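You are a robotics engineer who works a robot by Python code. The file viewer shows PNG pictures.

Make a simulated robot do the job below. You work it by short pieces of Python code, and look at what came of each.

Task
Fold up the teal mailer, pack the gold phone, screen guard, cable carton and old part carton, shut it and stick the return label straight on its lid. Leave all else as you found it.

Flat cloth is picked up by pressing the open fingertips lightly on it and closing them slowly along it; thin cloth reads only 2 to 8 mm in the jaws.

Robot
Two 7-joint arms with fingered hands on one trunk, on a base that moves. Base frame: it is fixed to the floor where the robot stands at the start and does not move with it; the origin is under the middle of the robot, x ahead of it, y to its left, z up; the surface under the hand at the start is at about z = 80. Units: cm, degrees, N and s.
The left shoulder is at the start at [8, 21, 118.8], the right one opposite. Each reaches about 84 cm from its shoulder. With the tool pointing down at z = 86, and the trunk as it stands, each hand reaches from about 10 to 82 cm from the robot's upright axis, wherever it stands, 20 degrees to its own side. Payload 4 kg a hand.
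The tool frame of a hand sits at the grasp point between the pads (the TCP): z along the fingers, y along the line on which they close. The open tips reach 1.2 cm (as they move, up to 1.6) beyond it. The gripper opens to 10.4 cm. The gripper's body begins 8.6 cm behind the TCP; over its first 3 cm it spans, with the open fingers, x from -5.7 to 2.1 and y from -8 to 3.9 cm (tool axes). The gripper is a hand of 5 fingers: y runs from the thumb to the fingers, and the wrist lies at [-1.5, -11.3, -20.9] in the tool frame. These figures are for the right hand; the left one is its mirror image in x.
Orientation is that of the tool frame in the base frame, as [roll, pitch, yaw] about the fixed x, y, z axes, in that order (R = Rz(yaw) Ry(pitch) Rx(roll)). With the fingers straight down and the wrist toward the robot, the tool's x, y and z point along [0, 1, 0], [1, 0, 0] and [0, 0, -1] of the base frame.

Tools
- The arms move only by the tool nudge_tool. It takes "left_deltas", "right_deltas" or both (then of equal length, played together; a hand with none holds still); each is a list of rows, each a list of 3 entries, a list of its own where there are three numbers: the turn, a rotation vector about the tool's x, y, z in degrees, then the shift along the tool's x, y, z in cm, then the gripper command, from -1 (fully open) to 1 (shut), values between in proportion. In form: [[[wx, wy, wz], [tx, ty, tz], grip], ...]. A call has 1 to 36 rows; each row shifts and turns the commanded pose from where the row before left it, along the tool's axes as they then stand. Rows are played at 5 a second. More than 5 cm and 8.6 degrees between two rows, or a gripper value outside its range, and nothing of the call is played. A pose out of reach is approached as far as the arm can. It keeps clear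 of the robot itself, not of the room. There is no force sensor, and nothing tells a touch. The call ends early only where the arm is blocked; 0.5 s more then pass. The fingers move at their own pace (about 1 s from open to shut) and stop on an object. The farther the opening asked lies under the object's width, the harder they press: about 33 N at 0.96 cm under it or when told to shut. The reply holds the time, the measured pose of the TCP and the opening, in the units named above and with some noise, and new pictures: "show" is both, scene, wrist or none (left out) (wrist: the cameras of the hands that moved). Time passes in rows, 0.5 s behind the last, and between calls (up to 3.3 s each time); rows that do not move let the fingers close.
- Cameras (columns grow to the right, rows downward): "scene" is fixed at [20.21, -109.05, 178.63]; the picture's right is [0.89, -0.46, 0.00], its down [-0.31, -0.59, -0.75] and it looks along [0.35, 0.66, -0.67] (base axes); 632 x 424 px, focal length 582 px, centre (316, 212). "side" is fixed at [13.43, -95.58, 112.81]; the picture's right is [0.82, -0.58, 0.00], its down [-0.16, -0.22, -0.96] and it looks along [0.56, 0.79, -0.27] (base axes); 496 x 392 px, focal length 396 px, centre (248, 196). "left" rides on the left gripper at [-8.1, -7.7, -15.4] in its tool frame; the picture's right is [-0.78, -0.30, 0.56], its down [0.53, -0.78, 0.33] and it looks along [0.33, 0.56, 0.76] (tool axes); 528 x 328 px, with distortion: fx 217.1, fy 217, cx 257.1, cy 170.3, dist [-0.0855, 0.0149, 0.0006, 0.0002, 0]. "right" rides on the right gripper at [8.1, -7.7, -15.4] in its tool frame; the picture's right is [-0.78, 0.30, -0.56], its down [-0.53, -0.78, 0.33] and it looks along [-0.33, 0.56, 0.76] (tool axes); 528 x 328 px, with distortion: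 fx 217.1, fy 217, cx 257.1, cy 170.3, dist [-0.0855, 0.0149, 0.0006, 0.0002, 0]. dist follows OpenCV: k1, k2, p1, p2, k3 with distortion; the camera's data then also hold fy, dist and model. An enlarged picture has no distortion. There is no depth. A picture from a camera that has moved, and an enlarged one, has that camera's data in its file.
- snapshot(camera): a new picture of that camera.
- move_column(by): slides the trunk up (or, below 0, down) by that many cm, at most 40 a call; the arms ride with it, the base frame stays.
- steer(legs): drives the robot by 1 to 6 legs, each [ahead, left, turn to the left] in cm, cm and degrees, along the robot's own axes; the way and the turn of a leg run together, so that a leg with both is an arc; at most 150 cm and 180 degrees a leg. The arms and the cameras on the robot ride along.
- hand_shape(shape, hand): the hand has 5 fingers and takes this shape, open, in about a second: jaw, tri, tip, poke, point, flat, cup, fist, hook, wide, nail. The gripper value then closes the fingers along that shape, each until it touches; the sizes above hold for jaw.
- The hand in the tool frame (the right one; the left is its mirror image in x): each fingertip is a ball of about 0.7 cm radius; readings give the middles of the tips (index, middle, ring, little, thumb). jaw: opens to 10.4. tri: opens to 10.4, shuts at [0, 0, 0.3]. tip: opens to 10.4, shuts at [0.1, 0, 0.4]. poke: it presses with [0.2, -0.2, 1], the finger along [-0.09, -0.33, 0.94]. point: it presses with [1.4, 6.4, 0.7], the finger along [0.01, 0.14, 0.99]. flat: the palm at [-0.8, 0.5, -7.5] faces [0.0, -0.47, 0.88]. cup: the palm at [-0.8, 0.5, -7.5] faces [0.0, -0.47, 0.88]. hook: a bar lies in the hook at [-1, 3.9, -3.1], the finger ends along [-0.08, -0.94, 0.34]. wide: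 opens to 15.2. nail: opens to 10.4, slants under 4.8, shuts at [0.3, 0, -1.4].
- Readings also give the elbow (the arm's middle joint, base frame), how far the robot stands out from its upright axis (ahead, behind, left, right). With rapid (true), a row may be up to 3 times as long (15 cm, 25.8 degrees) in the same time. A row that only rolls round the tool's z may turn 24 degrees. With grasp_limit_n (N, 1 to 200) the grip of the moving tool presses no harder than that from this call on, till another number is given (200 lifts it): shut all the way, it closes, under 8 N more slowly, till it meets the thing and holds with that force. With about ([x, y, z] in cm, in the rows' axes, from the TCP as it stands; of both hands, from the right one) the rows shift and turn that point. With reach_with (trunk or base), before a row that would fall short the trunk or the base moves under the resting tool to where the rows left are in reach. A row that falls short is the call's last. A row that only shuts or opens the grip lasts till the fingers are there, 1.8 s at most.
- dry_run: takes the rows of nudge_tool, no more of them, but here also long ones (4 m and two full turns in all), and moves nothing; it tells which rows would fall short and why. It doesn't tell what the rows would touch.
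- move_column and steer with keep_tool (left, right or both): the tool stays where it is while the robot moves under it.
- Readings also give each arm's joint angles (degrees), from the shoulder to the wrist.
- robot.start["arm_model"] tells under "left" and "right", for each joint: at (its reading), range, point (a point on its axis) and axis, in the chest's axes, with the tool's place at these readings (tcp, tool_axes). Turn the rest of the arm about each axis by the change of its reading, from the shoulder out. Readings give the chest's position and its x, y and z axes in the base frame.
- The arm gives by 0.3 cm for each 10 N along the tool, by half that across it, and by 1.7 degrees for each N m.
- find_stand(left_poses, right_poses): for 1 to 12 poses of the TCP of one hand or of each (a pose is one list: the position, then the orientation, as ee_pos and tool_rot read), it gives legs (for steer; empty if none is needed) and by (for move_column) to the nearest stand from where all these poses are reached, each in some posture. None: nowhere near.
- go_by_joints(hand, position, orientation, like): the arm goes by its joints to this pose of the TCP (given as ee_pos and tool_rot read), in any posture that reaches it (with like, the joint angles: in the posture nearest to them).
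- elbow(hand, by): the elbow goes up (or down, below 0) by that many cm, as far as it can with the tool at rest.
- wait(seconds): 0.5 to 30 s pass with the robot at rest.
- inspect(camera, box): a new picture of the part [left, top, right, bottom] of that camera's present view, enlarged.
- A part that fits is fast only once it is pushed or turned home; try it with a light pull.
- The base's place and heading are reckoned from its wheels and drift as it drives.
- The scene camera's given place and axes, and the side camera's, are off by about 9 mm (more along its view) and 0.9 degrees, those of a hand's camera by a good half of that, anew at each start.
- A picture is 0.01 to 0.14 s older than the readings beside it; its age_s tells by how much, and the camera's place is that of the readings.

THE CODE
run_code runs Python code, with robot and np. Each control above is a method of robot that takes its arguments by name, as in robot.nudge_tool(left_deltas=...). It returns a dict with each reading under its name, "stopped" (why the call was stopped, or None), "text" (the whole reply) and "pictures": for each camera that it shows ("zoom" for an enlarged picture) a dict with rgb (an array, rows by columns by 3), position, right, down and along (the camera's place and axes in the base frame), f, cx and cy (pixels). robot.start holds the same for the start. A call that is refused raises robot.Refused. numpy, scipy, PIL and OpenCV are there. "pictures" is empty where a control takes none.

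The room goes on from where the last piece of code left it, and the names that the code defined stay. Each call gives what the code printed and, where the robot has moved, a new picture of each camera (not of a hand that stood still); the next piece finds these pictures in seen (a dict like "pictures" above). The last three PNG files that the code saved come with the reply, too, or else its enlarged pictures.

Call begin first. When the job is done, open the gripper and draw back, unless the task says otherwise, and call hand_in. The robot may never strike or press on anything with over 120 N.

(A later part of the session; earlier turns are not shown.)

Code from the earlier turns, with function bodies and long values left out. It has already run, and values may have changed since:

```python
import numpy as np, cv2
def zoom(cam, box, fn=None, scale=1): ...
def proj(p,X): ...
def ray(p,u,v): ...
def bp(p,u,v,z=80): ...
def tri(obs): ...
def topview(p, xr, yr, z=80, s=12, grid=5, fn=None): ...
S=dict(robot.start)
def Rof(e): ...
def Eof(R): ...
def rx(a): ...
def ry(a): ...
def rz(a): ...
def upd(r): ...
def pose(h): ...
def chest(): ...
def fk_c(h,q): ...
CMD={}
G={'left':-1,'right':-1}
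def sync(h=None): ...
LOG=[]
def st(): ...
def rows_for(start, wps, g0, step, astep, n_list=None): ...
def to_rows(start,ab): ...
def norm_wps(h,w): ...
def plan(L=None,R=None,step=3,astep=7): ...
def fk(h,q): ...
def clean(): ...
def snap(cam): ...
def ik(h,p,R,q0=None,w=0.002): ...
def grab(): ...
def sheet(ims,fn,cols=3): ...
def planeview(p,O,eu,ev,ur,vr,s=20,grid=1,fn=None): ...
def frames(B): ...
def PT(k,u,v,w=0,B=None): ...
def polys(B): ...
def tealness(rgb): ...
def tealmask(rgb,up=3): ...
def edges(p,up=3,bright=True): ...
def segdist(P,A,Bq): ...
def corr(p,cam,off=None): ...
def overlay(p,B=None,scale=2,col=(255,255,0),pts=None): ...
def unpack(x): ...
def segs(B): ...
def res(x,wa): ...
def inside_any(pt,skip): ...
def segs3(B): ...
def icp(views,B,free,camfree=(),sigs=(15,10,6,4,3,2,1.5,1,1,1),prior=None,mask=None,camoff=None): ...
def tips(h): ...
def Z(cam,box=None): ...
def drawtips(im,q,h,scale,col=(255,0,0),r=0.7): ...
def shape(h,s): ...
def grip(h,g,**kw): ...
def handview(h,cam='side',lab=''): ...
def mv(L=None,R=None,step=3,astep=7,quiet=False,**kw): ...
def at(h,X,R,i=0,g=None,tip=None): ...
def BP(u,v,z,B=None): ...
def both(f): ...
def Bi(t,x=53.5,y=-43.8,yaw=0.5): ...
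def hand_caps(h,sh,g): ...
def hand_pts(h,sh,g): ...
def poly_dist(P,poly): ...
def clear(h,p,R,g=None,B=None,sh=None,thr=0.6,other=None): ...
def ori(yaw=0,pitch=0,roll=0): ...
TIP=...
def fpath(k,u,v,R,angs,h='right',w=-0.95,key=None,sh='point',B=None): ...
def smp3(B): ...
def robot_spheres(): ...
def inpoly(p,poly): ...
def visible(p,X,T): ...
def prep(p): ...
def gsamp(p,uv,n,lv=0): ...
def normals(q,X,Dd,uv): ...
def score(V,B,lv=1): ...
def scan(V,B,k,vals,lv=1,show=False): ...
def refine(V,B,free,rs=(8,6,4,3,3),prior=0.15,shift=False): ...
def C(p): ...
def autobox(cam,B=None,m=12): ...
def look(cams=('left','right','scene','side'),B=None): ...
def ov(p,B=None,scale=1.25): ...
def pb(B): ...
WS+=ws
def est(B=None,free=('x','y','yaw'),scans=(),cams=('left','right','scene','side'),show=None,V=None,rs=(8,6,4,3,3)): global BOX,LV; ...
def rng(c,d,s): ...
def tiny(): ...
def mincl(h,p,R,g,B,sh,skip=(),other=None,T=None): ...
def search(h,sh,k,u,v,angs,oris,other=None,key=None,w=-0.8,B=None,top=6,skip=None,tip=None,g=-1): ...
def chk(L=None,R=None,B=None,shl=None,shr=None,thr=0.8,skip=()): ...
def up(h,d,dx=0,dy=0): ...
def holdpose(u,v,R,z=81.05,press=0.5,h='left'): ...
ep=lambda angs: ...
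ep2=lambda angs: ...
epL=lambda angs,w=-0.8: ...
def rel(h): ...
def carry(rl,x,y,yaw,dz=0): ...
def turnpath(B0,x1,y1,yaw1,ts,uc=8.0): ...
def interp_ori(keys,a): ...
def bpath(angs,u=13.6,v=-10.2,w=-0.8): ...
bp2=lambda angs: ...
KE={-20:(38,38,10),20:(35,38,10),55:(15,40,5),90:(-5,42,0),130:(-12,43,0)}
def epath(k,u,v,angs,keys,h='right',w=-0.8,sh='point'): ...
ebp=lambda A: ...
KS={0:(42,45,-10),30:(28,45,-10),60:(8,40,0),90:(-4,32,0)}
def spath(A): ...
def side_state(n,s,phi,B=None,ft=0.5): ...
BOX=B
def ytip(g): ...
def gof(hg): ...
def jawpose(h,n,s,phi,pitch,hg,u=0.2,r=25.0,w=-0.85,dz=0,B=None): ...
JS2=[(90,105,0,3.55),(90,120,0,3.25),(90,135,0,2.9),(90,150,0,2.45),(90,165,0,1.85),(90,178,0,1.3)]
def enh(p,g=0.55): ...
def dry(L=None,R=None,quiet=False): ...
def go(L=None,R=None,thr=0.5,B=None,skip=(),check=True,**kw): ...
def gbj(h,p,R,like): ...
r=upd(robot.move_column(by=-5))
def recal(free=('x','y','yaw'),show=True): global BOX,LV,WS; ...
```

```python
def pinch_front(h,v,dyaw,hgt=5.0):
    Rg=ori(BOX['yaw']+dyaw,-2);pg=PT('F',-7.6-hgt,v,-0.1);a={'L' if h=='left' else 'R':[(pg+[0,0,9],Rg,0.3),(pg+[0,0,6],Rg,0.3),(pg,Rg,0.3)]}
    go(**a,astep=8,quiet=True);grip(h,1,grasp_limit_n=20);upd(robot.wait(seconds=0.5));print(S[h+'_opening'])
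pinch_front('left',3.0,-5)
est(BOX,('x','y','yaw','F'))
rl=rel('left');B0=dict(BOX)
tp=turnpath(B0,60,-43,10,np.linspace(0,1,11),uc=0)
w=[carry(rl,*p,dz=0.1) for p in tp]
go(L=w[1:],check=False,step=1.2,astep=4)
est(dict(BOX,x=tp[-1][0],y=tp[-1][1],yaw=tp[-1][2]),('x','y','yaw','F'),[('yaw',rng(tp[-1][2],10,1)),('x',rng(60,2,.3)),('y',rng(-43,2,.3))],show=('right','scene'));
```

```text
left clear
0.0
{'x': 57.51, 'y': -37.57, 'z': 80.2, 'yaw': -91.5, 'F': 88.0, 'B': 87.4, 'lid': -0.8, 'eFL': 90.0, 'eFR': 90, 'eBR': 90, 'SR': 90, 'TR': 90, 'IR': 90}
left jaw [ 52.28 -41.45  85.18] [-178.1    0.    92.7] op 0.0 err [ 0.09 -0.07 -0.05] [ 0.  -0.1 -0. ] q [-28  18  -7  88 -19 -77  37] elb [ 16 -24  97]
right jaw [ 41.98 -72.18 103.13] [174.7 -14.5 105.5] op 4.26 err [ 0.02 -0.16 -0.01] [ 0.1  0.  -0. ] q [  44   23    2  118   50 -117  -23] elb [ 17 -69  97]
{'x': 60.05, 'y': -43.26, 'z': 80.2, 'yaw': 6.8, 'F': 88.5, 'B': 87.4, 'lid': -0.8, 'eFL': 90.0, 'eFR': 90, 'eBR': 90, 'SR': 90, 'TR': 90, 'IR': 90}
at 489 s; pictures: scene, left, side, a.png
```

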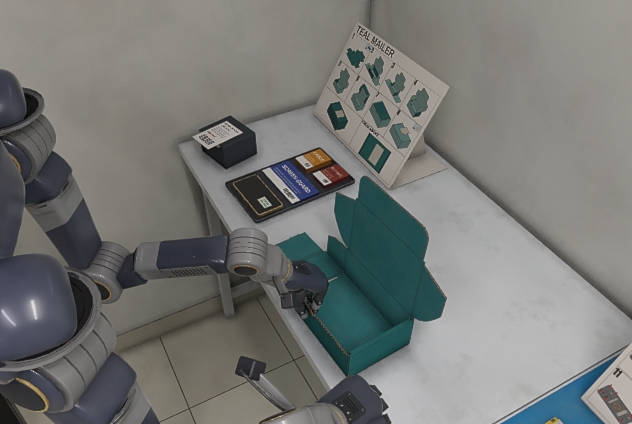

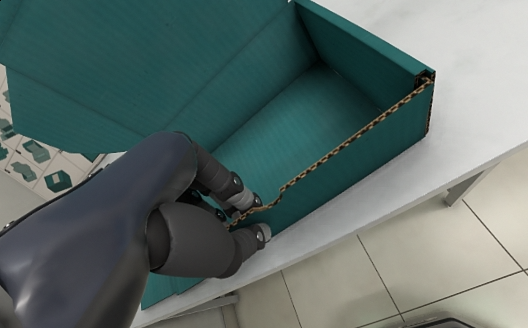

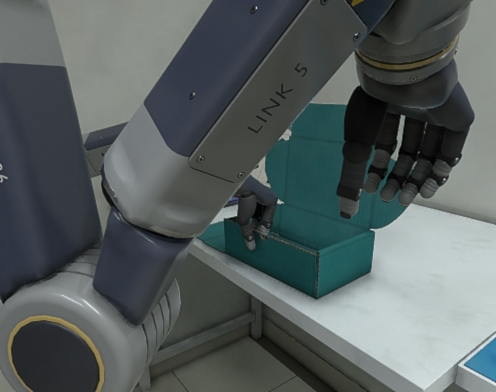

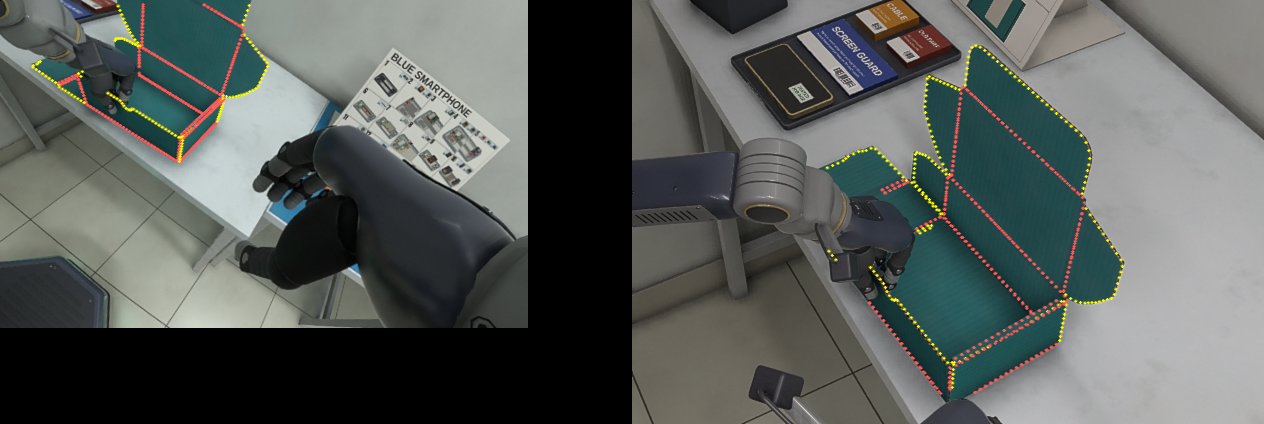

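```python
grip('left',0.3,grasp_limit_n=200)
go(L=[up('left',7),(np.array([42,-22,100]),ori(-15,0)),(np.array([40,-12,103]),ori(-25,5,-10))],quiet=True,step=4)
est(BOX,('x','y','yaw','F'))
pinch_front('right',-3.0,4)
est(BOX,('x','y','yaw','F'))
rl=rel('right');B0=dict(BOX)
tp=turnpath(B0,56.3,-43,93,np.linspace(0,1,11),uc=0)
w=[carry(rl,*p,dz=0.1) for p in tp]
go(R=w[1:],check=False,step=1.2,astep=4)
est(dict(BOX,x=tp[-1][0],y=tp[-1][1],yaw=tp[-1][2]),('x','y','yaw','F'),[('yaw',rng(tp[-1][2],10,1)),('x',rng(56.3,2,.3)),('y',rng(-43,2,.3))],show=('left','scene'));
```

```text
left clear
{'x': 59.78, 'y': -43.25, 'z': 80.2, 'yaw': 6.6, 'F': 87.8, 'B': 87.4, 'lid': -0.8, 'eFL': 90.0, 'eFR': 90, 'eBR': 90, 'SR': 90, 'TR': 90, 'IR': 90}
right clear
0.02
{'x': 59.66, 'y': -43.62, 'z': 80.2, 'yaw': 5.4, 'F': 88.0, 'B': 87.4, 'lid': -0.8, 'eFL': 90.0, 'eFR': 90, 'eBR': 90, 'SR': 90, 'TR': 90, 'IR': 90}
left jaw [ 40.23 -11.78 102.88] [175.1   9.7  64.5] op 3.58 err [ 0.23  0.22 -0.12] [0.3 0.  0.4] q [  55   23  -11  120   56 -118  -28] elb [ 15 -12  97]
right jaw [ 59.28 -50.62  85.18] [-178.3   -0.6 -171.9] op 0.02 err [-0.17 -0.2  -0.05] [ 0.2  0.6 -0.1] q [ 10  50 -29  45  57 -89 -88] elb [ 31 -67 105]
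{'x': 57.37, 'y': -42.78, 'z': 80.2, 'yaw': 82.8, 'F': 88.7, 'B': 87.4, 'lid': -0.8, 'eFL': 90.0, 'eFR': 90, 'eBR': 90, 'SR': 90, 'TR': 90, 'IR': 90}
at 507 s; pictures: scene, right, left, side, a.png
```

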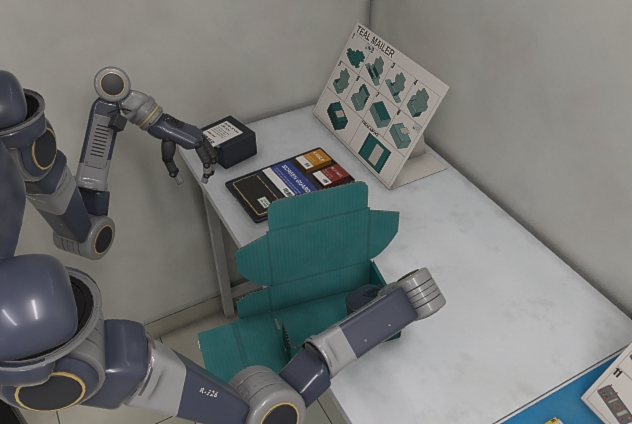

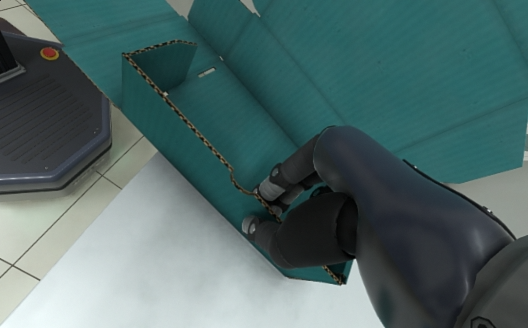

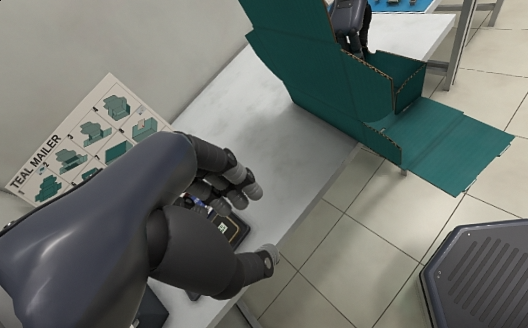

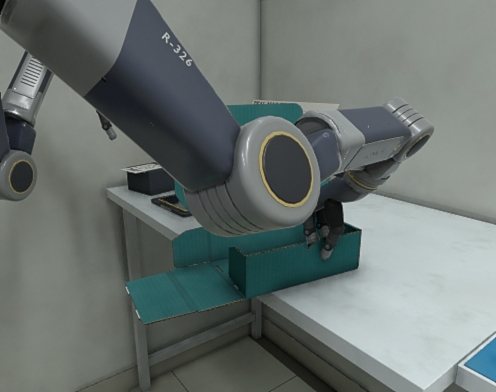

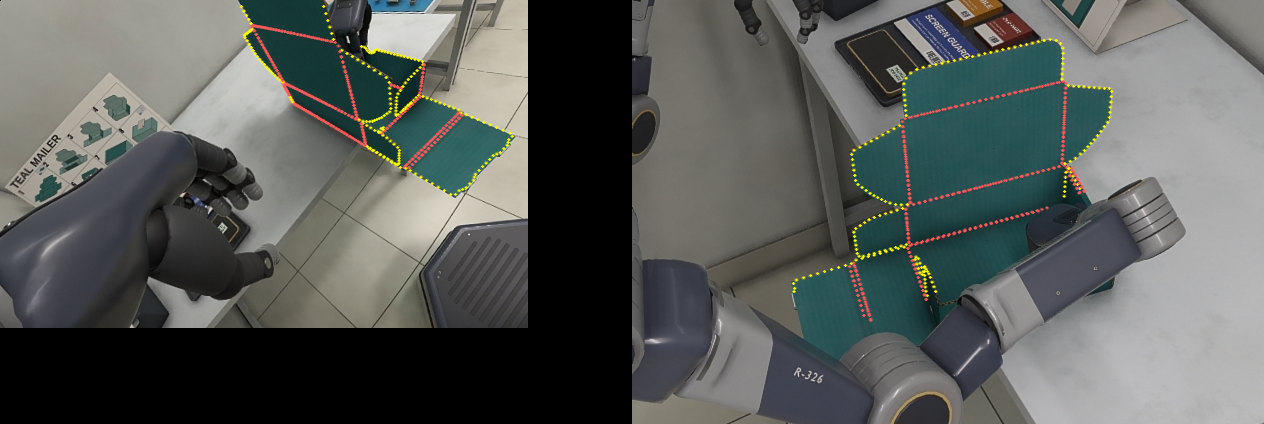

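```python
grip('right',0.55,grasp_limit_n=200);go(R=[up('right',5.5)],quiet=True,thr=0.1)
est(BOX,('x','y','yaw','F','B','eFL','eBL'))
RR=ori(BOX['yaw'],0);hr3=(BP(3.5,-0.5,80.8),RR,0.55)
print(clear('right',*hr3,thr=0.5))
go(R=[(BP(0,-0.5,91),RR),(BP(2,-0.5,83),RR),(hr3[0]+[0,0,1.3],RR)],quiet=True,thr=0.3);mv(R=hr3,quiet=True)
shape('left','point');tl_=TIP['point','left']
est(BOX,('x','y','yaw','F','B','lid','eFL','eBL'))
def mir(keys): return {a:(BOX['yaw']-90-k[0],k[1],-k[2]) for a,k in keys.items()}
KEL=mir(KE);ebl=lambda A:epath('eBL',12.8,16.2,A,KEL,h='left')
A=[-22,0,20,45,70,90,110,135];P=ebl(A)
for a,w in zip(A,P): print(a,mincl('left',w[0],w[1],-1,dict(BOX,eBL=max(a,0)),'point',[('i2','eBL'),('i1','eBL')],hr3+('jaw',)))
pre=[at('left',[42,-20,94],ori(0,5),tip=tl_),at('left',[36,-24,90],ori(5,22),tip=tl_),at('left',[37,-25,88],ori(5,40),tip=tl_),at('left',[39,-27,86.5],interp_ori(KEL,-22),tip=tl_)]
chk(L=pre+P[:1]);dry(L=pre+P);tiny()
```

```text
right clear
{'x': 57.32, 'y': -42.76, 'z': 80.2, 'yaw': 82.6, 'F': 89.0, 'B': 87.5, 'lid': -0.8, 'eFL': 93.3, 'eBL': 1.3, 'eFR': 90, 'eBR': 90, 'SR': 90, 'TR': 90, 'IR': 90}
{'i2:base': -0.5, 'm2:base': -0.5, 't2:base': -0.5, 'r2:base': -0.1, 'm0:B': 0.2, 'i0:B': 0.4, 'm0:lid': 0.1, 'i0:lid': 0.3, 'i2:table': -0.4, 'm2:table': -0.4, 't2:table': -0.3, 'r2:table': 0.0}
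right {'m0:lid': (0.2, '9/10')}
{'x': 57.41, 'y': -41.45, 'z': 80.2, 'yaw': 81.9, 'F': 87.9, 'B': 88.6, 'lid': -2.2, 'eFL': 95.1, 'eFR': 90, 'eBR': 90, 'SR': 90, 'TR': 90, 'IR': 90}
-22 (4.0, 'i2:B')
0 (2.4, 't2:eBL')
20 (2.9, 'i0:eBL')
45 (3.0, 'i0:eBL')
70 (2.8, 't0:IL')
90 (2.6, 't0:IL')
110 (2.4, 'l0:DL')
135 (1.5, 'l0:DL')
left clear
left hand would fall short: row 2, 3, 4, 8, 9, 10, 11, 12 (row 2: the arm would meet the robot's body; short by 6.2 cm and 12.0 degrees; another posture of the arm reaches the last pose; with reach_with the robot looks for a place from which the rows are in reach)
at 514 s; pictures: scene, right, left, side, a.png
```

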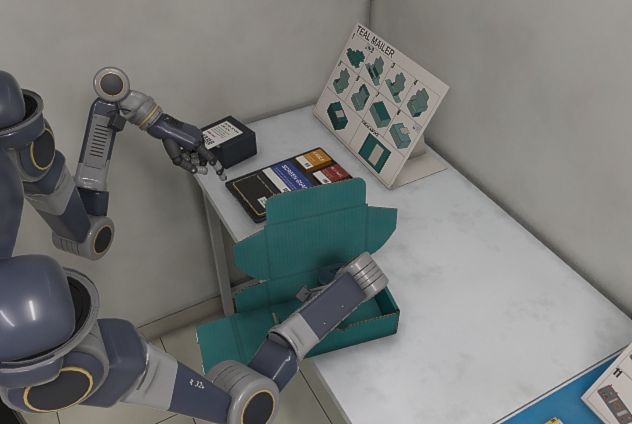

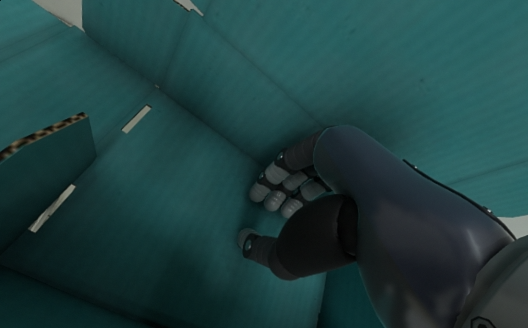

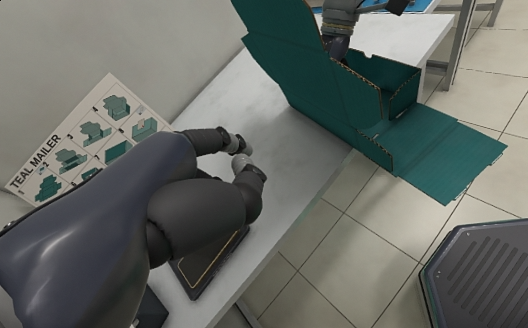

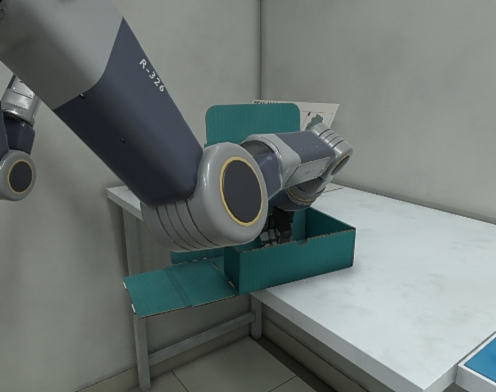

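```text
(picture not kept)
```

```python
def trypath(h,w):
    r=robot.dry_run(**{h+'_deltas':to_rows(CMD[h],rows_for(CMD[h],norm_wps(h,w),G[h],400,60))});return r['text'].split('\n')[0]
for yy,yw in ((-19,0),(-16,-10),(-22,5)):
    pre=[at('left',[54,yy,97],ori(yw,0),tip=tl_),at('left',[54,yy,91],ori(yw,30),tip=tl_),at('left',[47,yy-2,88],ori(yw-10,42),tip=tl_),at('left',[41,-26,86],interp_ori(KEL,-22),tip=tl_)]
    print(trypath('left',pre+P));chk(L=pre+P[:1])
st()
```

```text
left hand would fall short: row 8, 9, 10, 11, 12 (row 8: the arm would meet the robot's body; short by 1.2 cm and 7.0 degrees; another posture of the arm reaches the last pose; with reach_with the robot looks for a place from which the rows are in reach)
left clear
every row is in reach
left clear
every row is in reach
left clear
left point [ 40.   -11.72 102.79] [175.1   9.7  64.5] op 0.01 err [ 0.    0.28 -0.21] [0.3 0.  0.4] q [  55   23  -11  120   56 -118  -28] elb [ 15 -12  97]
right jaw [ 58.35 -39.56  81.54] [-179.9    0.   172.8] op 2.36 err [ 0.1  -0.17  0.74] [-0.1  0.   0.2] q [ -1  43 -29  48  53 -70 -68] elb [ 29 -63 103]
at 514 s; pictures: scene, side
```

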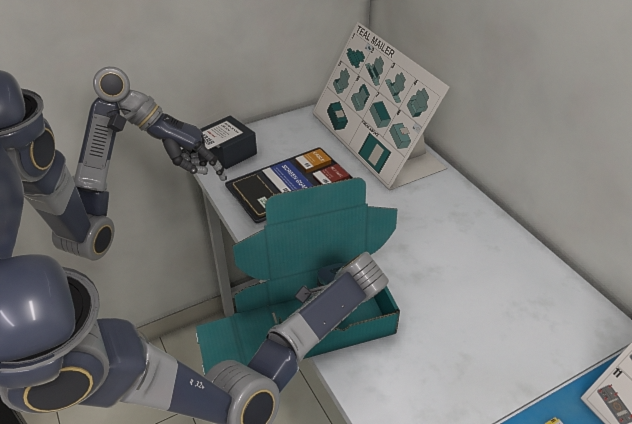

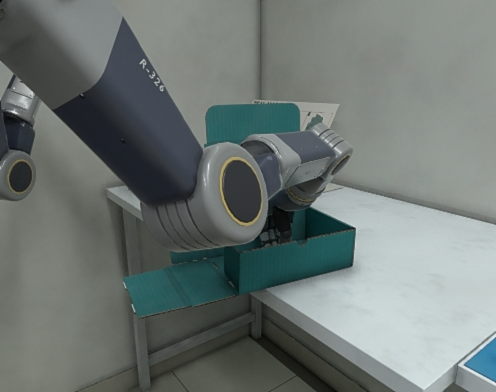

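```python
for w in pre+P[:1]: go(L=[w],check=False,astep=8,quiet=True);print(np.round(S['left_joint angles']))
est(BOX,('x','y','yaw','B','lid'),rs=(4,3,3))
KEL=mir(KE)
go(L=ebl(range(-20,81,10)),check=False,step=1.2,astep=5)
est(dict(BOX,eBL=80),('x','y','yaw','B','eBL'),[('B',rng(87,6,1)),('eBL',rng(50,50,4))],show=('right','scene'));
```

```text
[ 31.  16. -35. 122.   2. -97.  12.]
[ 30. -24. -22. 113.   3. -22. -13.]
[-24. -37.  11. 102.  35.  16. -25.]
[-94. -66.  33.  84.  20.  45.  29.]
[-95. -60.  39.  84.  13.  38.  34.]
{'x': 57.38, 'y': -41.42, 'z': 80.2, 'yaw': 81.7, 'F': 87.9, 'B': 88.6, 'lid': -2.6, 'eFL': 95.1, 'eFR': 90, 'eBR': 90, 'SR': 90, 'TR': 90, 'IR': 90}
left point [ 40.9  -34.39  81.79] [138.7   1.2  80. ] op 0.01 err [ 0.04  0.06 -0.04] [-0.1  0.2 -0.1] q [  7 -35 -20  96   4  18 -14] elb [ -9 -22 102]
right jaw [ 58.48 -39.53  81.45] [179.9   0.1 172.8] op 2.22 err [ 0.23 -0.14  0.65] [ 0.1 -0.1  0.2] q [ -1  43 -29  48  53 -70 -68] elb [ 29 -63 103]
{'x': 57.38, 'y': -41.44, 'z': 80.2, 'yaw': 81.7, 'F': 87.9, 'B': 88.9, 'lid': -2.6, 'eFL': 95.1, 'eBL': 86.5, 'eFR': 90, 'eBR': 90, 'SR': 90, 'TR': 90, 'IR': 90}
at 527 s; pictures: scene, left, side, a.png
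```

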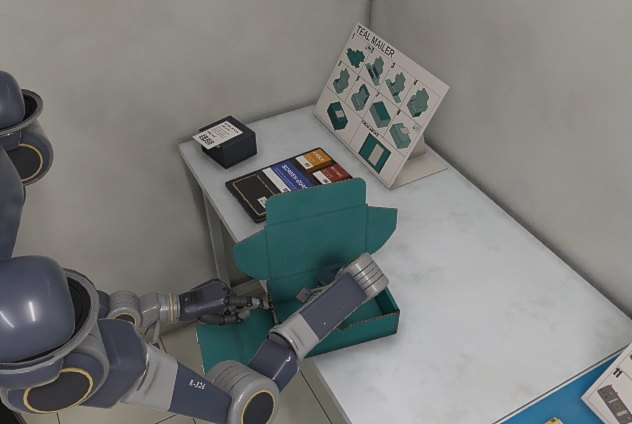

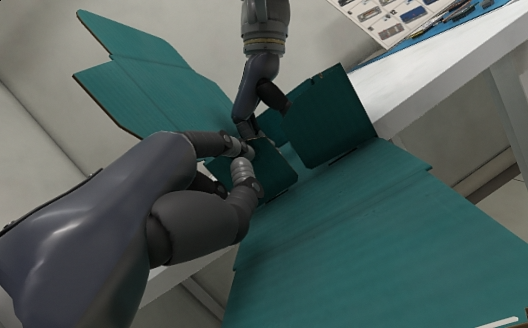

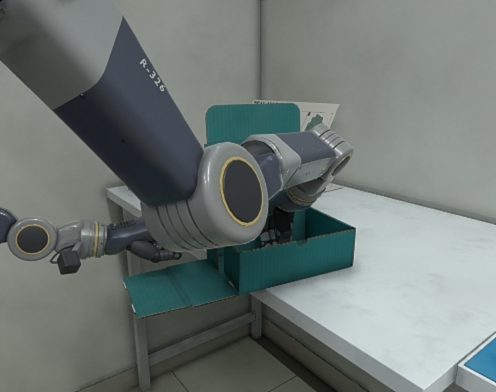

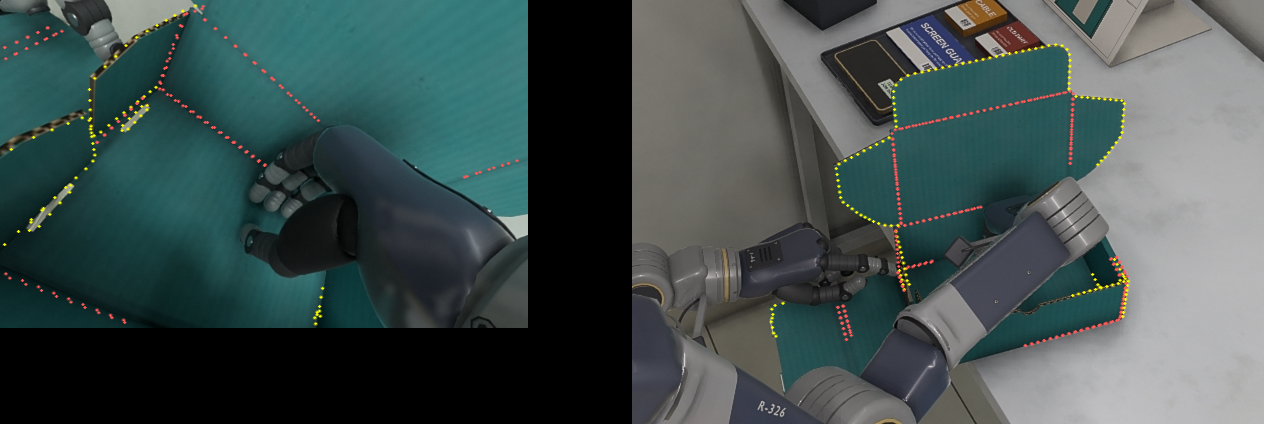

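```python
go(L=ebl([90,100,110,119]),check=False,step=1.2,astep=4,quiet=True)
V1=look(('left','right'))
mv(L=ebl([105,90,75,60]),step=1.5,astep=6,quiet=True)
B1=est(dict(BOX,eBL=124),('x','y','yaw','B','eBL'),[('eBL',rng(124,16,2))],V=V1)
est(dict(BOX,eBL=88),('x','y','yaw','B','lid','eBL','F','eFL'),[('eBL',rng(88,20,2))]);
sheet([ov(V1[1],B1,1),ov(LV[1],BOX,1)],'a.png',2)
```

```text
{'x': 57.35, 'y': -41.53, 'z': 80.2, 'yaw': 81.8, 'F': 87.9, 'B': 89.2, 'lid': -2.6, 'eFL': 95.1, 'eBL': 123.5, 'eFR': 90, 'eBR': 90, 'SR': 90, 'TR': 90, 'IR': 90}
{'x': 57.4, 'y': -41.43, 'z': 80.2, 'yaw': 81.6, 'F': 88.0, 'B': 88.6, 'lid': -2.2, 'eFL': 95.0, 'eBL': 80.0, 'eFR': 90, 'eBR': 90, 'SR': 90, 'TR': 90, 'IR': 90}
at 530 s; pictures: scene, left, side, a.png
```

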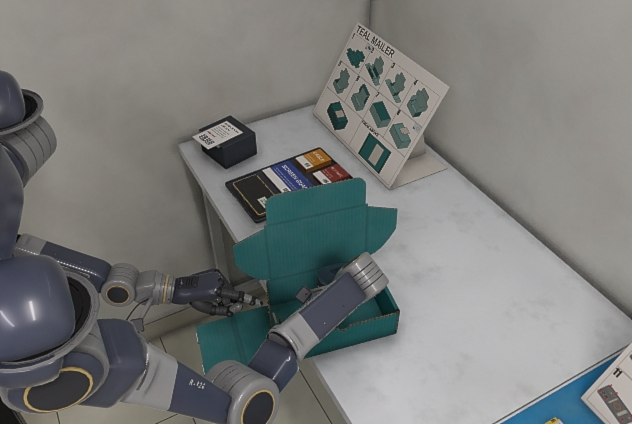

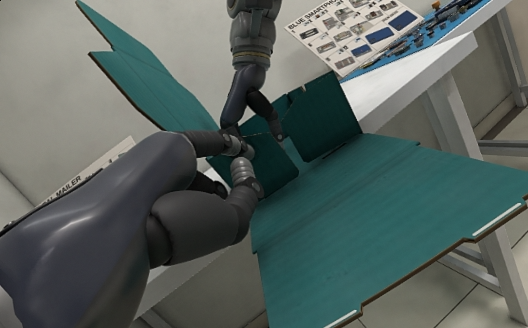

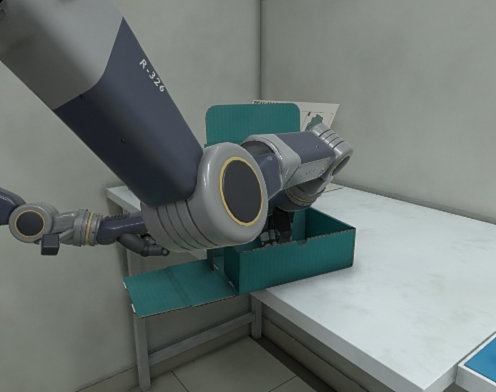

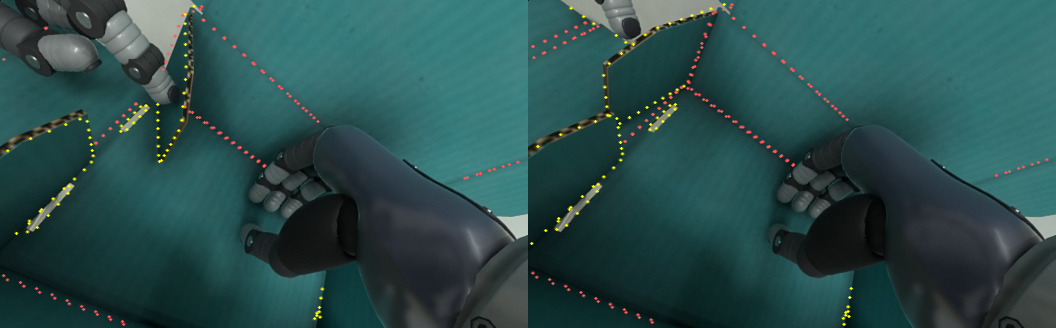

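```python
go(L=ebl([75,90,105,115,123,129]),check=False,step=1.2,astep=4,quiet=True)
mv(L=ebl([115,100,85,70,58]),step=1.5,astep=6,quiet=True)
est(dict(BOX,eBL=88),('x','y','yaw','B','lid','eBL','F','eFL'),[('eBL',rng(88,20,2))]);
RR=ori(BOX['yaw'],0)
mv(R=up('right',1.5),quiet=True)
mv(R=[(BP(-0.5,-1.4,82.3),RR)],quiet=True);grip('right',0.35)
hr4=(BP(-1.8,-1.4,80.8),RR,0.35);print(clear('right',*hr4,thr=0.5))
mv(R=[(hr4[0]+[0,0,1.4],RR),hr4],step=1.2)
est(BOX,('x','y','yaw','B','lid','eBL','F','eFL'),show=('right','left'));
```

```text
{'x': 57.39, 'y': -41.43, 'z': 80.2, 'yaw': 81.6, 'F': 88.0, 'B': 88.8, 'lid': -2.4, 'eFL': 95.8, 'eBL': 89.1, 'eFR': 90, 'eBR': 90, 'SR': 90, 'TR': 90, 'IR': 90}
{'i2:base': -0.5, 'm2:base': -0.5, 't2:base': -0.5, 'r2:base': -0.1, 'i2:table': -0.4, 'm2:table': -0.4, 't2:table': -0.3, 'r2:table': 0.0}
left point [ 39.96 -32.3   81.77] [139.7   3.6  65.8] op 0.0 err [-0.03  0.07 -0.08] [-0.1  0.   0.3] q [-42 -36  12  98  21  16  -8] elb [ -5  -8 103]
right jaw [ 58.59 -43.55  81.49] [179.8   0.1 171.7] op 3.33 err [ 0.1  -0.16  0.69] [ 0.2 -0.1  0.1] q [  4  41 -28  51  52 -73 -71] elb [ 28 -65 102]
{'x': 57.37, 'y': -41.43, 'z': 80.2, 'yaw': 81.5, 'F': 88.2, 'B': 88.9, 'lid': -2.7, 'eFL': 95.7, 'eBL': 88.4, 'eFR': 90, 'eBR': 90, 'SR': 90, 'TR': 90, 'IR': 90}
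at 538 s; pictures: scene, right, left, side, a.png
```

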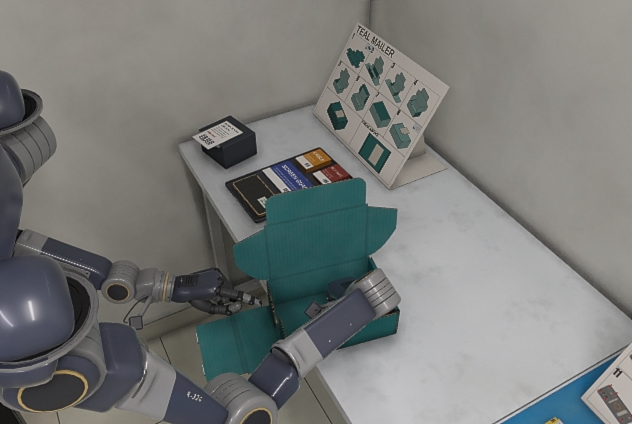

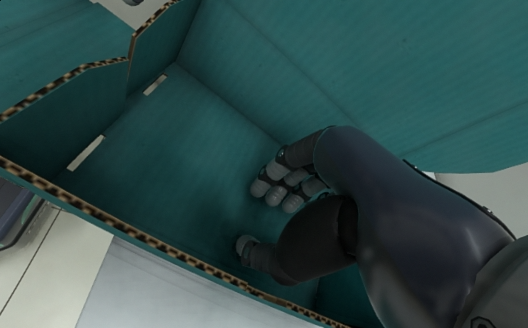

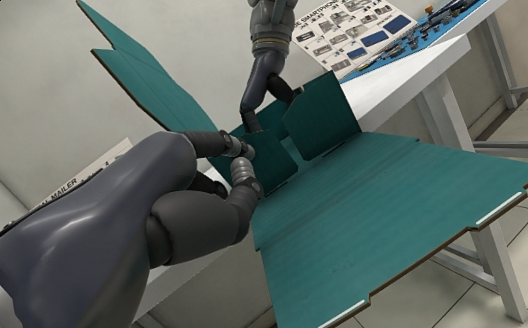

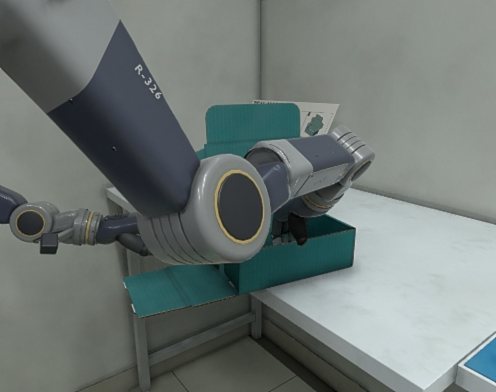

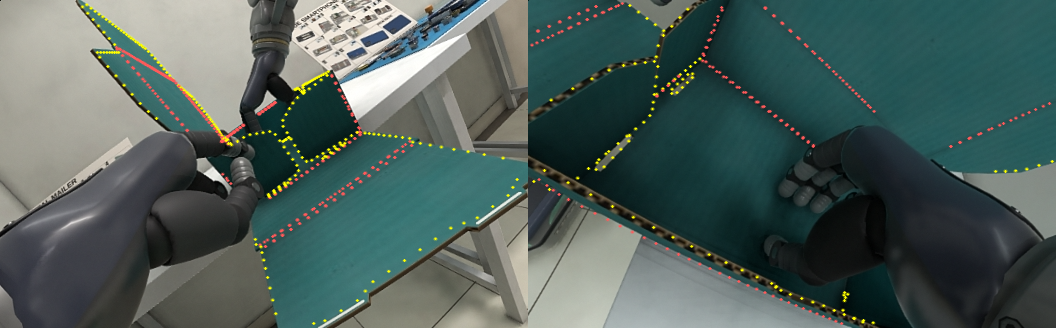

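```python
KSL=mir({a:(k[0]+4.4,k[1],k[2]) for a,k in KS.items()})
def spathL(A): return [at('left',PT('IL',np.interp(a,[0,30,60,90],[4.8,3.5,1.0,0]),25.3,-0.8,dict(BOX,SL=a)),interp_ori(KSL,a),tip=tl_) for a in A]
R0=interp_ori(KSL,0);yb=BOX['yaw']-90
pre=[at('left',BP(4,20,88),ori(yb-14,38,0),tip=tl_),at('left',BP(13,23,88),ori(yb-39,40,0),tip=tl_),at('left',BP(13,25,84),R0,tip=tl_),at('left',BP(12,25.3,75.5),R0,tip=tl_),at('left',BP(4.8,25.3,75.5),R0,tip=tl_)]
ST=[(68,11),(78,13),(88,16),(90,25)]
Pq=[at('left',PT('IL',0.3,25.3,-0.8,side_state('L',*s)),interp_ori(KSL,s[0]),tip=tl_) for s in ST]
A=[0,15,30,45,60]
for a,w in zip(A,spathL(A)): print(a,clear('left',*w,B=dict(BOX,SL=a),other=hr4,thr=0.3))
chk(L=pre);print(trypath('left',pre+spathL(A)+Pq))
```

```text
0 {'i2:IL': -0.5, 'i1:IL': -0.9, 'i0:IL': 0.0}
15 {'i2:IL': -0.3, 'i1:IL': -0.6, 'i0:IL': 0.1}
30 {'i2:IL': -0.1, 'i1:IL': -0.0}
45 {'i2:IL': -0.2, 'i1:IL': 0.2}
60 {'i2:IL': -0.1}
left clear
every row is in reach
at 538 s; pictures: scene, side
```

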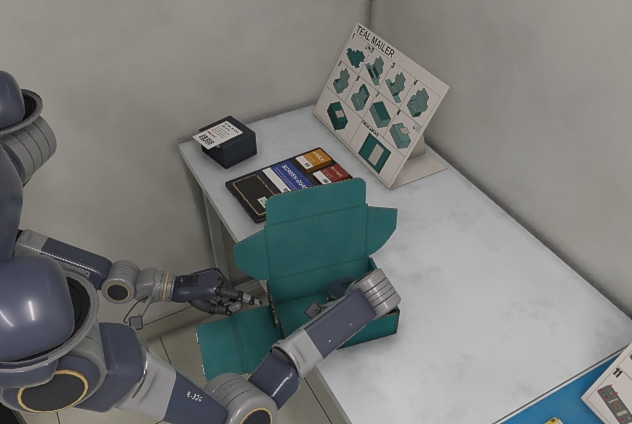

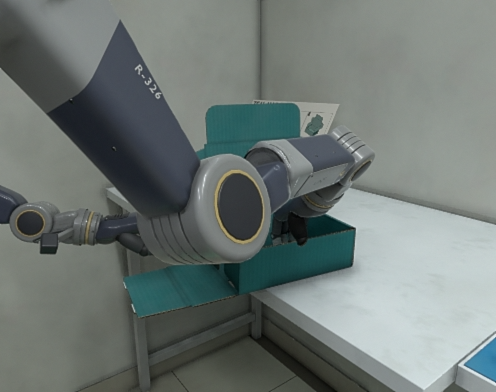

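```python
mv(L=pre,astep=8,quiet=True)
mv(L=spathL([-8,0,10,20,30,40,50,60]),step=1.5,astep=5,quiet=True)
est(dict(BOX,SL=60,IL=8),('x','y','yaw','SL','IL','eBL','eFL'),[('SL',rng(58,14,2)),('IL',rng(6,20,2))])
Pq=[at('left',PT('IL',0.3,25.3,-0.8,side_state('L',*s)),interp_ori(KSL,s[0]),tip=tl_) for s in ST]
mv(L=Pq,step=1.2,astep=5)
V1=look(('right','scene'))
back=[at('left',PT('IL',0.3,25.3,-0.8,side_state('L',*s)),ori(yb,30),tip=tl_) for s in [(85,12),(70,8),(55,5),(44,3)]]
go(L=back,check=False,step=1.5)
B1=est(side_state('L',90,25),('x','y','yaw','SL','IL'),V=V1)
est(side_state('L',58,6),('x','y','yaw','SL','IL','B','F','eFL','eBL'),[('SL',rng(58,20,2))])
sheet([ov(V1[0],B1,1),ov(LV[1],BOX,1)],'a.png',2)
```

```text
{'x': 57.42, 'y': -41.41, 'z': 80.2, 'yaw': 81.5, 'F': 88.2, 'B': 88.9, 'lid': -2.7, 'eFL': 94.5, 'eBL': 88.3, 'SL': 55.0, 'IL': 17.8, 'eFR': 90, 'eBR': 90, 'SR': 90, 'TR': 90, 'IR': 90}
left point [ 42.96 -37.55  90.58] [148.3   0.1  80.8] op 9.6 err [ 0.02 -0.02 -0.06] [-0.1  0.3 -0.3] q [ 24 -37 -41 116 -34 -17  11] elb [ -9 -27 103]
right jaw [ 58.62 -43.59  81.39] [180.    0.1 171.7] op 3.47 err [ 0.13 -0.2   0.59] [-0.  -0.1  0.1] q [  4  41 -28  51  52 -73 -70] elb [ 28 -65 102]
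left point [ 31.39 -35.82  86.48] [150.2   0.2  81.3] op 9.6 err [ 0.15  0.   -0.1 ] [-0.2  0.2 -0.2] q [ 20 -62 -25 115 -39  10  12] elb [-16 -29 114]
right jaw [ 58.61 -43.58  81.4 ] [-179.9    0.1  171.8] op 3.36 err [ 0.12 -0.19  0.6 ] [-0.1 -0.1  0.2] q [  4  41 -28  51  52 -73 -70] elb [ 28 -65 102]
{'x': 57.5, 'y': -41.35, 'z': 80.2, 'yaw': 81.5, 'F': 88.2, 'B': 88.9, 'lid': -2.7, 'eFL': 94.5, 'eBL': 88.3, 'SL': 89.7, 'TL': 12.5, 'IL': 13.1, 'eFR': 90, 'eBR': 90, 'SR': 90, 'TR': 90, 'IR': 90}
{'x': 57.4, 'y': -41.47, 'z': 80.2, 'yaw': 81.4, 'F': 89.2, 'B': 88.7, 'lid': -2.7, 'eFL': 94.5, 'eBL': 88.5, 'SL': 55.0, 'TL': 3.0, 'IL': 3.3, 'eFR': 90, 'eBR': 90, 'SR': 90, 'TR': 90, 'IR': 90}
at 552 s; pictures: scene, left, side, a.png
```

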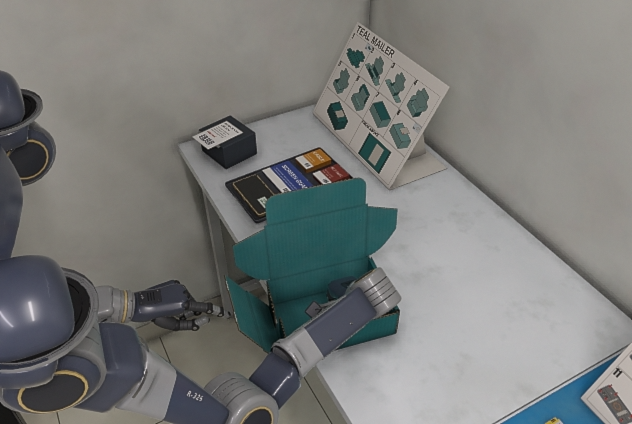

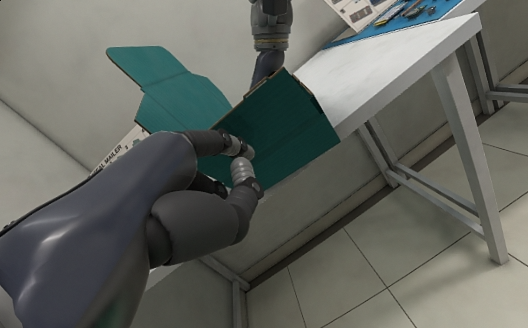

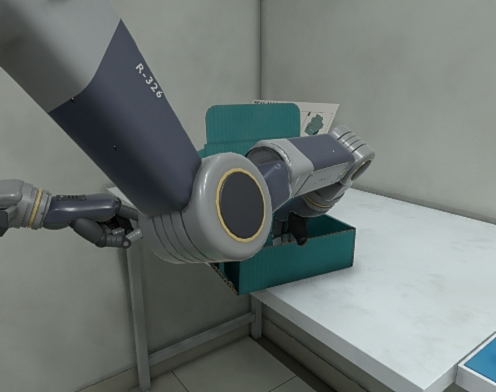

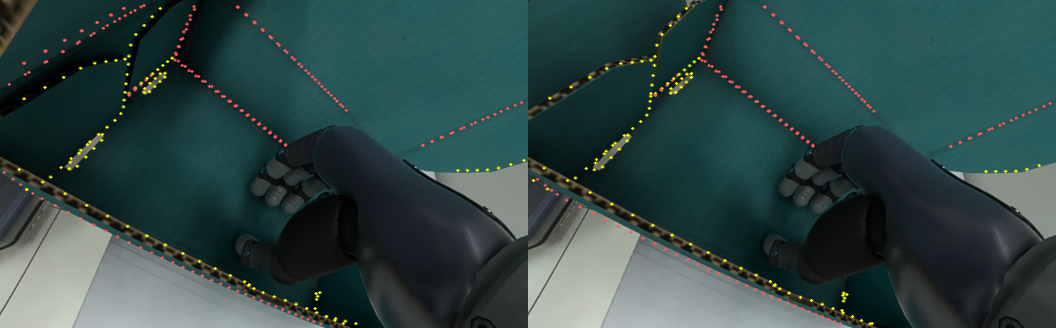

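```python
go(L=[(CMD['left'][0]+[-2,0.5,2],ori(yb,27))],check=False,quiet=True);shape('left','jaw');grip('left',gof(4.1))
JS=[(45,4,27,4.1),(56,8,25,4.1),(68,12,22,4.1),(80,15,20,4.1),(89,18,18,4.1),(90,32,15,4.1),(90,47,12,4.1),(90,62,8,4.1),(90,76,4,4.1),(90,90,0,4.1)]
P=[jawpose('left','L',*j) for j in JS];P2=[jawpose('left','L',*j) for j in JS2]
for j,w in list(zip(JS+JS2,P+P2))[::3]: print(j,mincl('left',*w,side_state('L',max(j[0],55),j[1]),'jaw',[(a+b,k) for a in 'imrlt' for b in '12' for k in('IL','SL','TL')],hr4+('jaw',)))
print(trypath('left',P+P2))
go(L=P,check=False,step=1.3,astep=5)
est(side_state('L',90,90),('x','y','yaw','B','F','SL','TL','IL'),[('SL',rng(88,6,2)),('IL',rng(45,14,2))],show=('left','right'));
```

```text
(45, 4, 27, 4.1) (2.3, 'r0:IL')
(80, 15, 20, 4.1) (1.8, 'i0:IL')
(90, 47, 12, 4.1) (2.6, 'palm:DL')
(90, 90, 0, 4.1) (2.4, 'palm:lid')
(90, 135, 0, 2.9) (0.3, 't2:eBL')
(90, 178, 0, 1.3) (-0.0, 'i2:eFL')
every row is in reach
NOTE {'stopped in row 3 (right hand)': 'the arm was blocked; the commanded pose is now the measured one'}
STOPPED stopped in row 3 (right hand): the arm was blocked; the commanded pose is now the measured one
left jaw [ 30.01 -35.97  88.43] [154.    0.6  80.4] op 6.91 err [-17.42   3.79  -0.82] [ -4.7 -25.6  -0.8] q [ 20 -68 -26 122 -65   6  35] elb [-18 -30 116]
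right jaw [ 58.65 -43.55  81.55] [-179.9    0.   171.6] op 3.5 err [ 0.16 -0.16  0.75] [-0.1  0.   0. ] q [  4  41 -28  52  52 -73 -70] elb [ 28 -65 102]
Traceback (most recent call last):
  File "code83", line 7, in <module>
    go(L=P,check=False,step=1.3,astep=5)
    ~~^^^^^^^^^^^^^^^^^^^^^^^^^^^^^^^^^^
  File "code71", line 14, in go
    return mv(L=L,R=R,**kw)
  File "code17", line 15, in mv
    raise RuntimeError('stopped')
RuntimeError: stopped
at 556 s; pictures: scene, left, side
```

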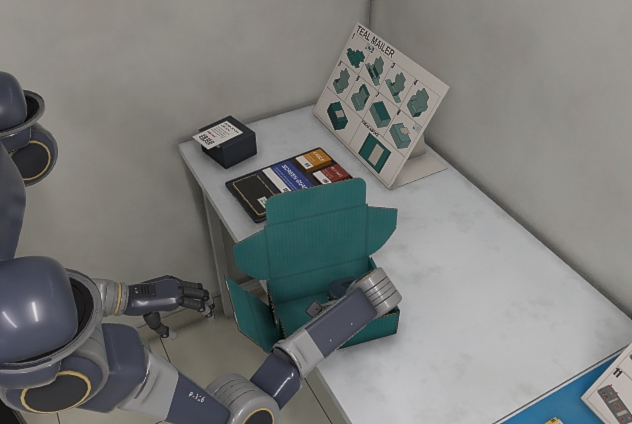

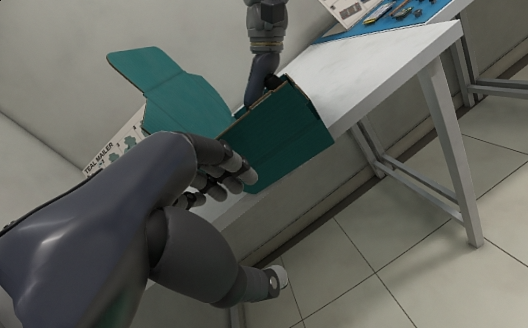

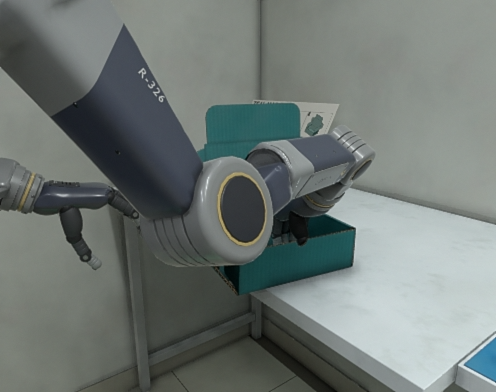

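```python
def mv(L=None,R=None,step=3,astep=7,quiet=False,**kw):
    ab=plan(L,R,step,astep); n=len(next(iter(ab.values())))
    for i in range(0,n,36):
        a={h+'_deltas':to_rows(CMD[h],ab[h][i:i+36]) for h in ab}
        r=upd(robot.nudge_tool(show='none',**a,**kw))
        for h in ab:
            e=ab[h][i:i+36][-1]; CMD[h]=(e[0],e[1]); G[h]=e[2]
        LOG.append(dict(S))
        extra=[k for k in r if k not in robot.start and 'allow a turn' not in k]
        if extra: print('NOTE',{k:r[k] for k in extra})
        if r['stopped'] or any('out of reach' in k for k in extra):
            print('STOPPED',r['stopped']);st()
            for h in ('left','right'):
                if h in ab or h+' hand' in str(r['stopped']): sync(h)
            raise RuntimeError('stopped')
    if not quiet: st()
    return r
print(LOG[-2]['chest position'],LOG[-2]['chest axes'][2],S['chest position'],S['chest axes'][2],S['robot x, y, heading'])
sync('right');G['left']=gof(4.1)
mv(R=up('right',2.5))
r=upd(robot.steer(legs=[[-6.5,-3,0]],keep_tool='both'));print(r['stopped'],S['robot x, y, heading'],S['chest axes'][2]);st();sync()
recal(('x','y','yaw','F','B','SL','IL'))
```

```text
[3.94, -41.46, 125.83] [0.0178, 0.0, 0.9998] [4.06, -41.54, 125.67] [0.0197, 0.0, 0.9998] [1.66, -41.68, 0.4]
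NOTE {'stopped in row 1 (left hand)': "the arm was blocked (arm near the robot's body); the commanded pose is now the measured one"}
STOPPED stopped in row 1 (left hand): the arm was blocked (arm near the robot's body); the commanded pose is now the measured one
left jaw [ 29.99 -35.96  88.48] [154.    0.5  80.4] op 6.91 err [-0.02  0.01  0.05] [ 0.1 -0.   0. ] q [ 20 -68 -26 122 -65   6  35] elb [-17 -29 116]
right jaw [ 58.62 -43.56  81.55] [-179.9    0.   171.6] op 3.36 err [-0.03 -0.01 -2.5 ] [0. 0. 0.] q [  4  41 -28  52  52 -73 -70] elb [ 28 -65 102]
Traceback (most recent call last):
  File "code84", line 21, in <module>
    mv(R=up('right',2.5))
    ~~^^^^^^^^^^^^^^^^^^^
  File "code84", line 16, in mv
    raise RuntimeError('stopped')
RuntimeError: stopped
at 557 s; pictures: scene, side
```

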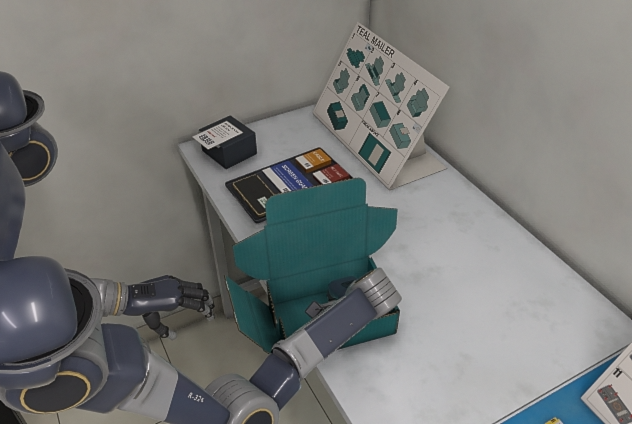

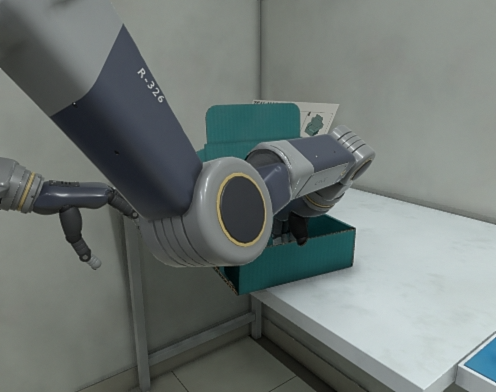

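```python
w=[(CMD['left'][0]+[0.5,4,-2],CMD['left'][1]),(CMD['left'][0]+[1.5,9,-3],CMD['left'][1])]
chk(L=w);print(trypath('left',w))
mv(L=w,step=1.5)
```

```text
left clear
every row is in reach
left jaw [ 31.46 -27.03  85.34] [154.    0.5  80.5] op 6.91 err [-0.03 -0.07 -0.14] [ 0.  -0.   0.1] q [ -4 -58  -4 120 -49   2  45] elb [-17 -19 111]
right jaw [ 58.63 -43.53  81.55] [-179.9    0.   171.6] op 3.37 err [0.01 0.03 0.  ] [0. 0. 0.] q [  4  41 -28  52  52 -73 -70] elb [ 28 -65 102]
at 560 s; pictures: scene, left, side
```

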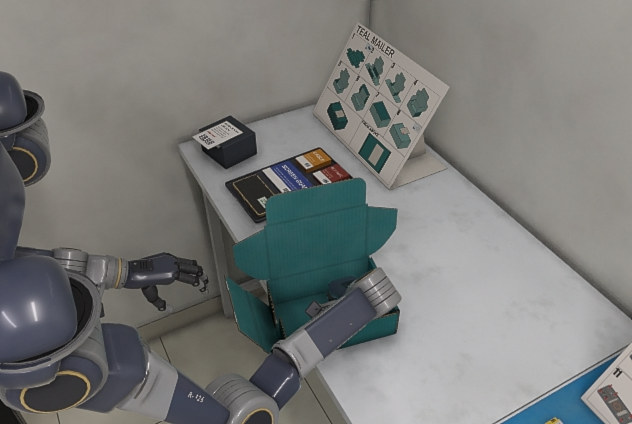

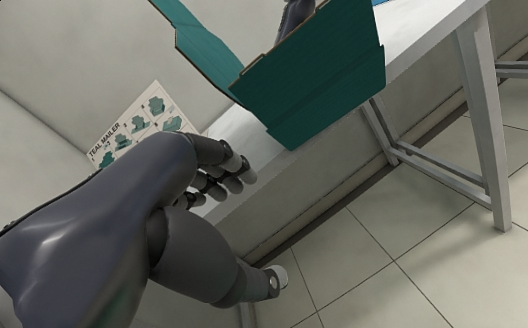

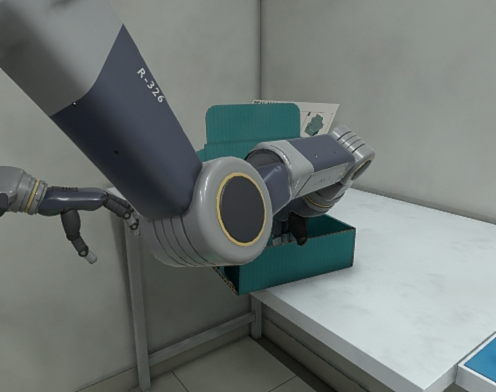

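```python
mv(R=up('right',2.5));sync('right')
mv(L=(CMD['left'][0]+[0,0,1],ori(yb,18)),quiet=True)
r=upd(robot.steer(legs=[[-6.5,-3,0]],keep_tool='both'));print(r['stopped'],S['robot x, y, heading'],S['chest axes'][2]);st();sync()
recal(('x','y','yaw','F','B','SL','IL'))
```

```text
left jaw [ 31.45 -27.03  85.34] [154.    0.6  80.5] op 6.91 err [-0.04 -0.07 -0.14] [-0.1  0.   0.1] q [ -4 -58  -4 120 -49   2  45] elb [-17 -19 111]
right jaw [ 58.4  -43.51  84.12] [-179.9    0.   171.6] op 3.37 err [-0.22  0.05  0.07] [0. 0. 0.] q [  5  42 -28  56  51 -77 -67] elb [ 28 -65 102]
None [-5.0, -44.53, 0.2] [0.0201, 0.0006, 0.9998]
left jaw [ 31.39 -27.06  86.49] [161.7   0.2  81.8] op 6.91 err [-0.1  -0.1   0.01] [-0.2 -0.3  0.3] q [-40 -44  17 124 -18 -30  36] elb [-14 -10 105]
right jaw [ 58.41 -43.51  83.96] [-180.    -0.6  171.9] op 3.37 err [ 0.01  0.   -0.16] [0.2 0.6 0.3] q [ -5  58 -24  25  57 -69 -76] elb [ 28 -64 108]
wrist-fixed [0.15, 0.04, -0.52]
{'x': 57.49, 'y': -41.45, 'z': 80.2, 'yaw': 80.9, 'F': 89.2, 'B': 88.4, 'lid': -2.7, 'eFL': 94.5, 'eBL': 88.5, 'SL': 55.5, 'TL': 3.0, 'IL': 2.9, 'eFR': 90, 'eBR': 90, 'SR': 90, 'TR': 90, 'IR': 90}
WS [0.71 0.8  0.41]
at 564 s; pictures: scene, right, left, side, a.png
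```

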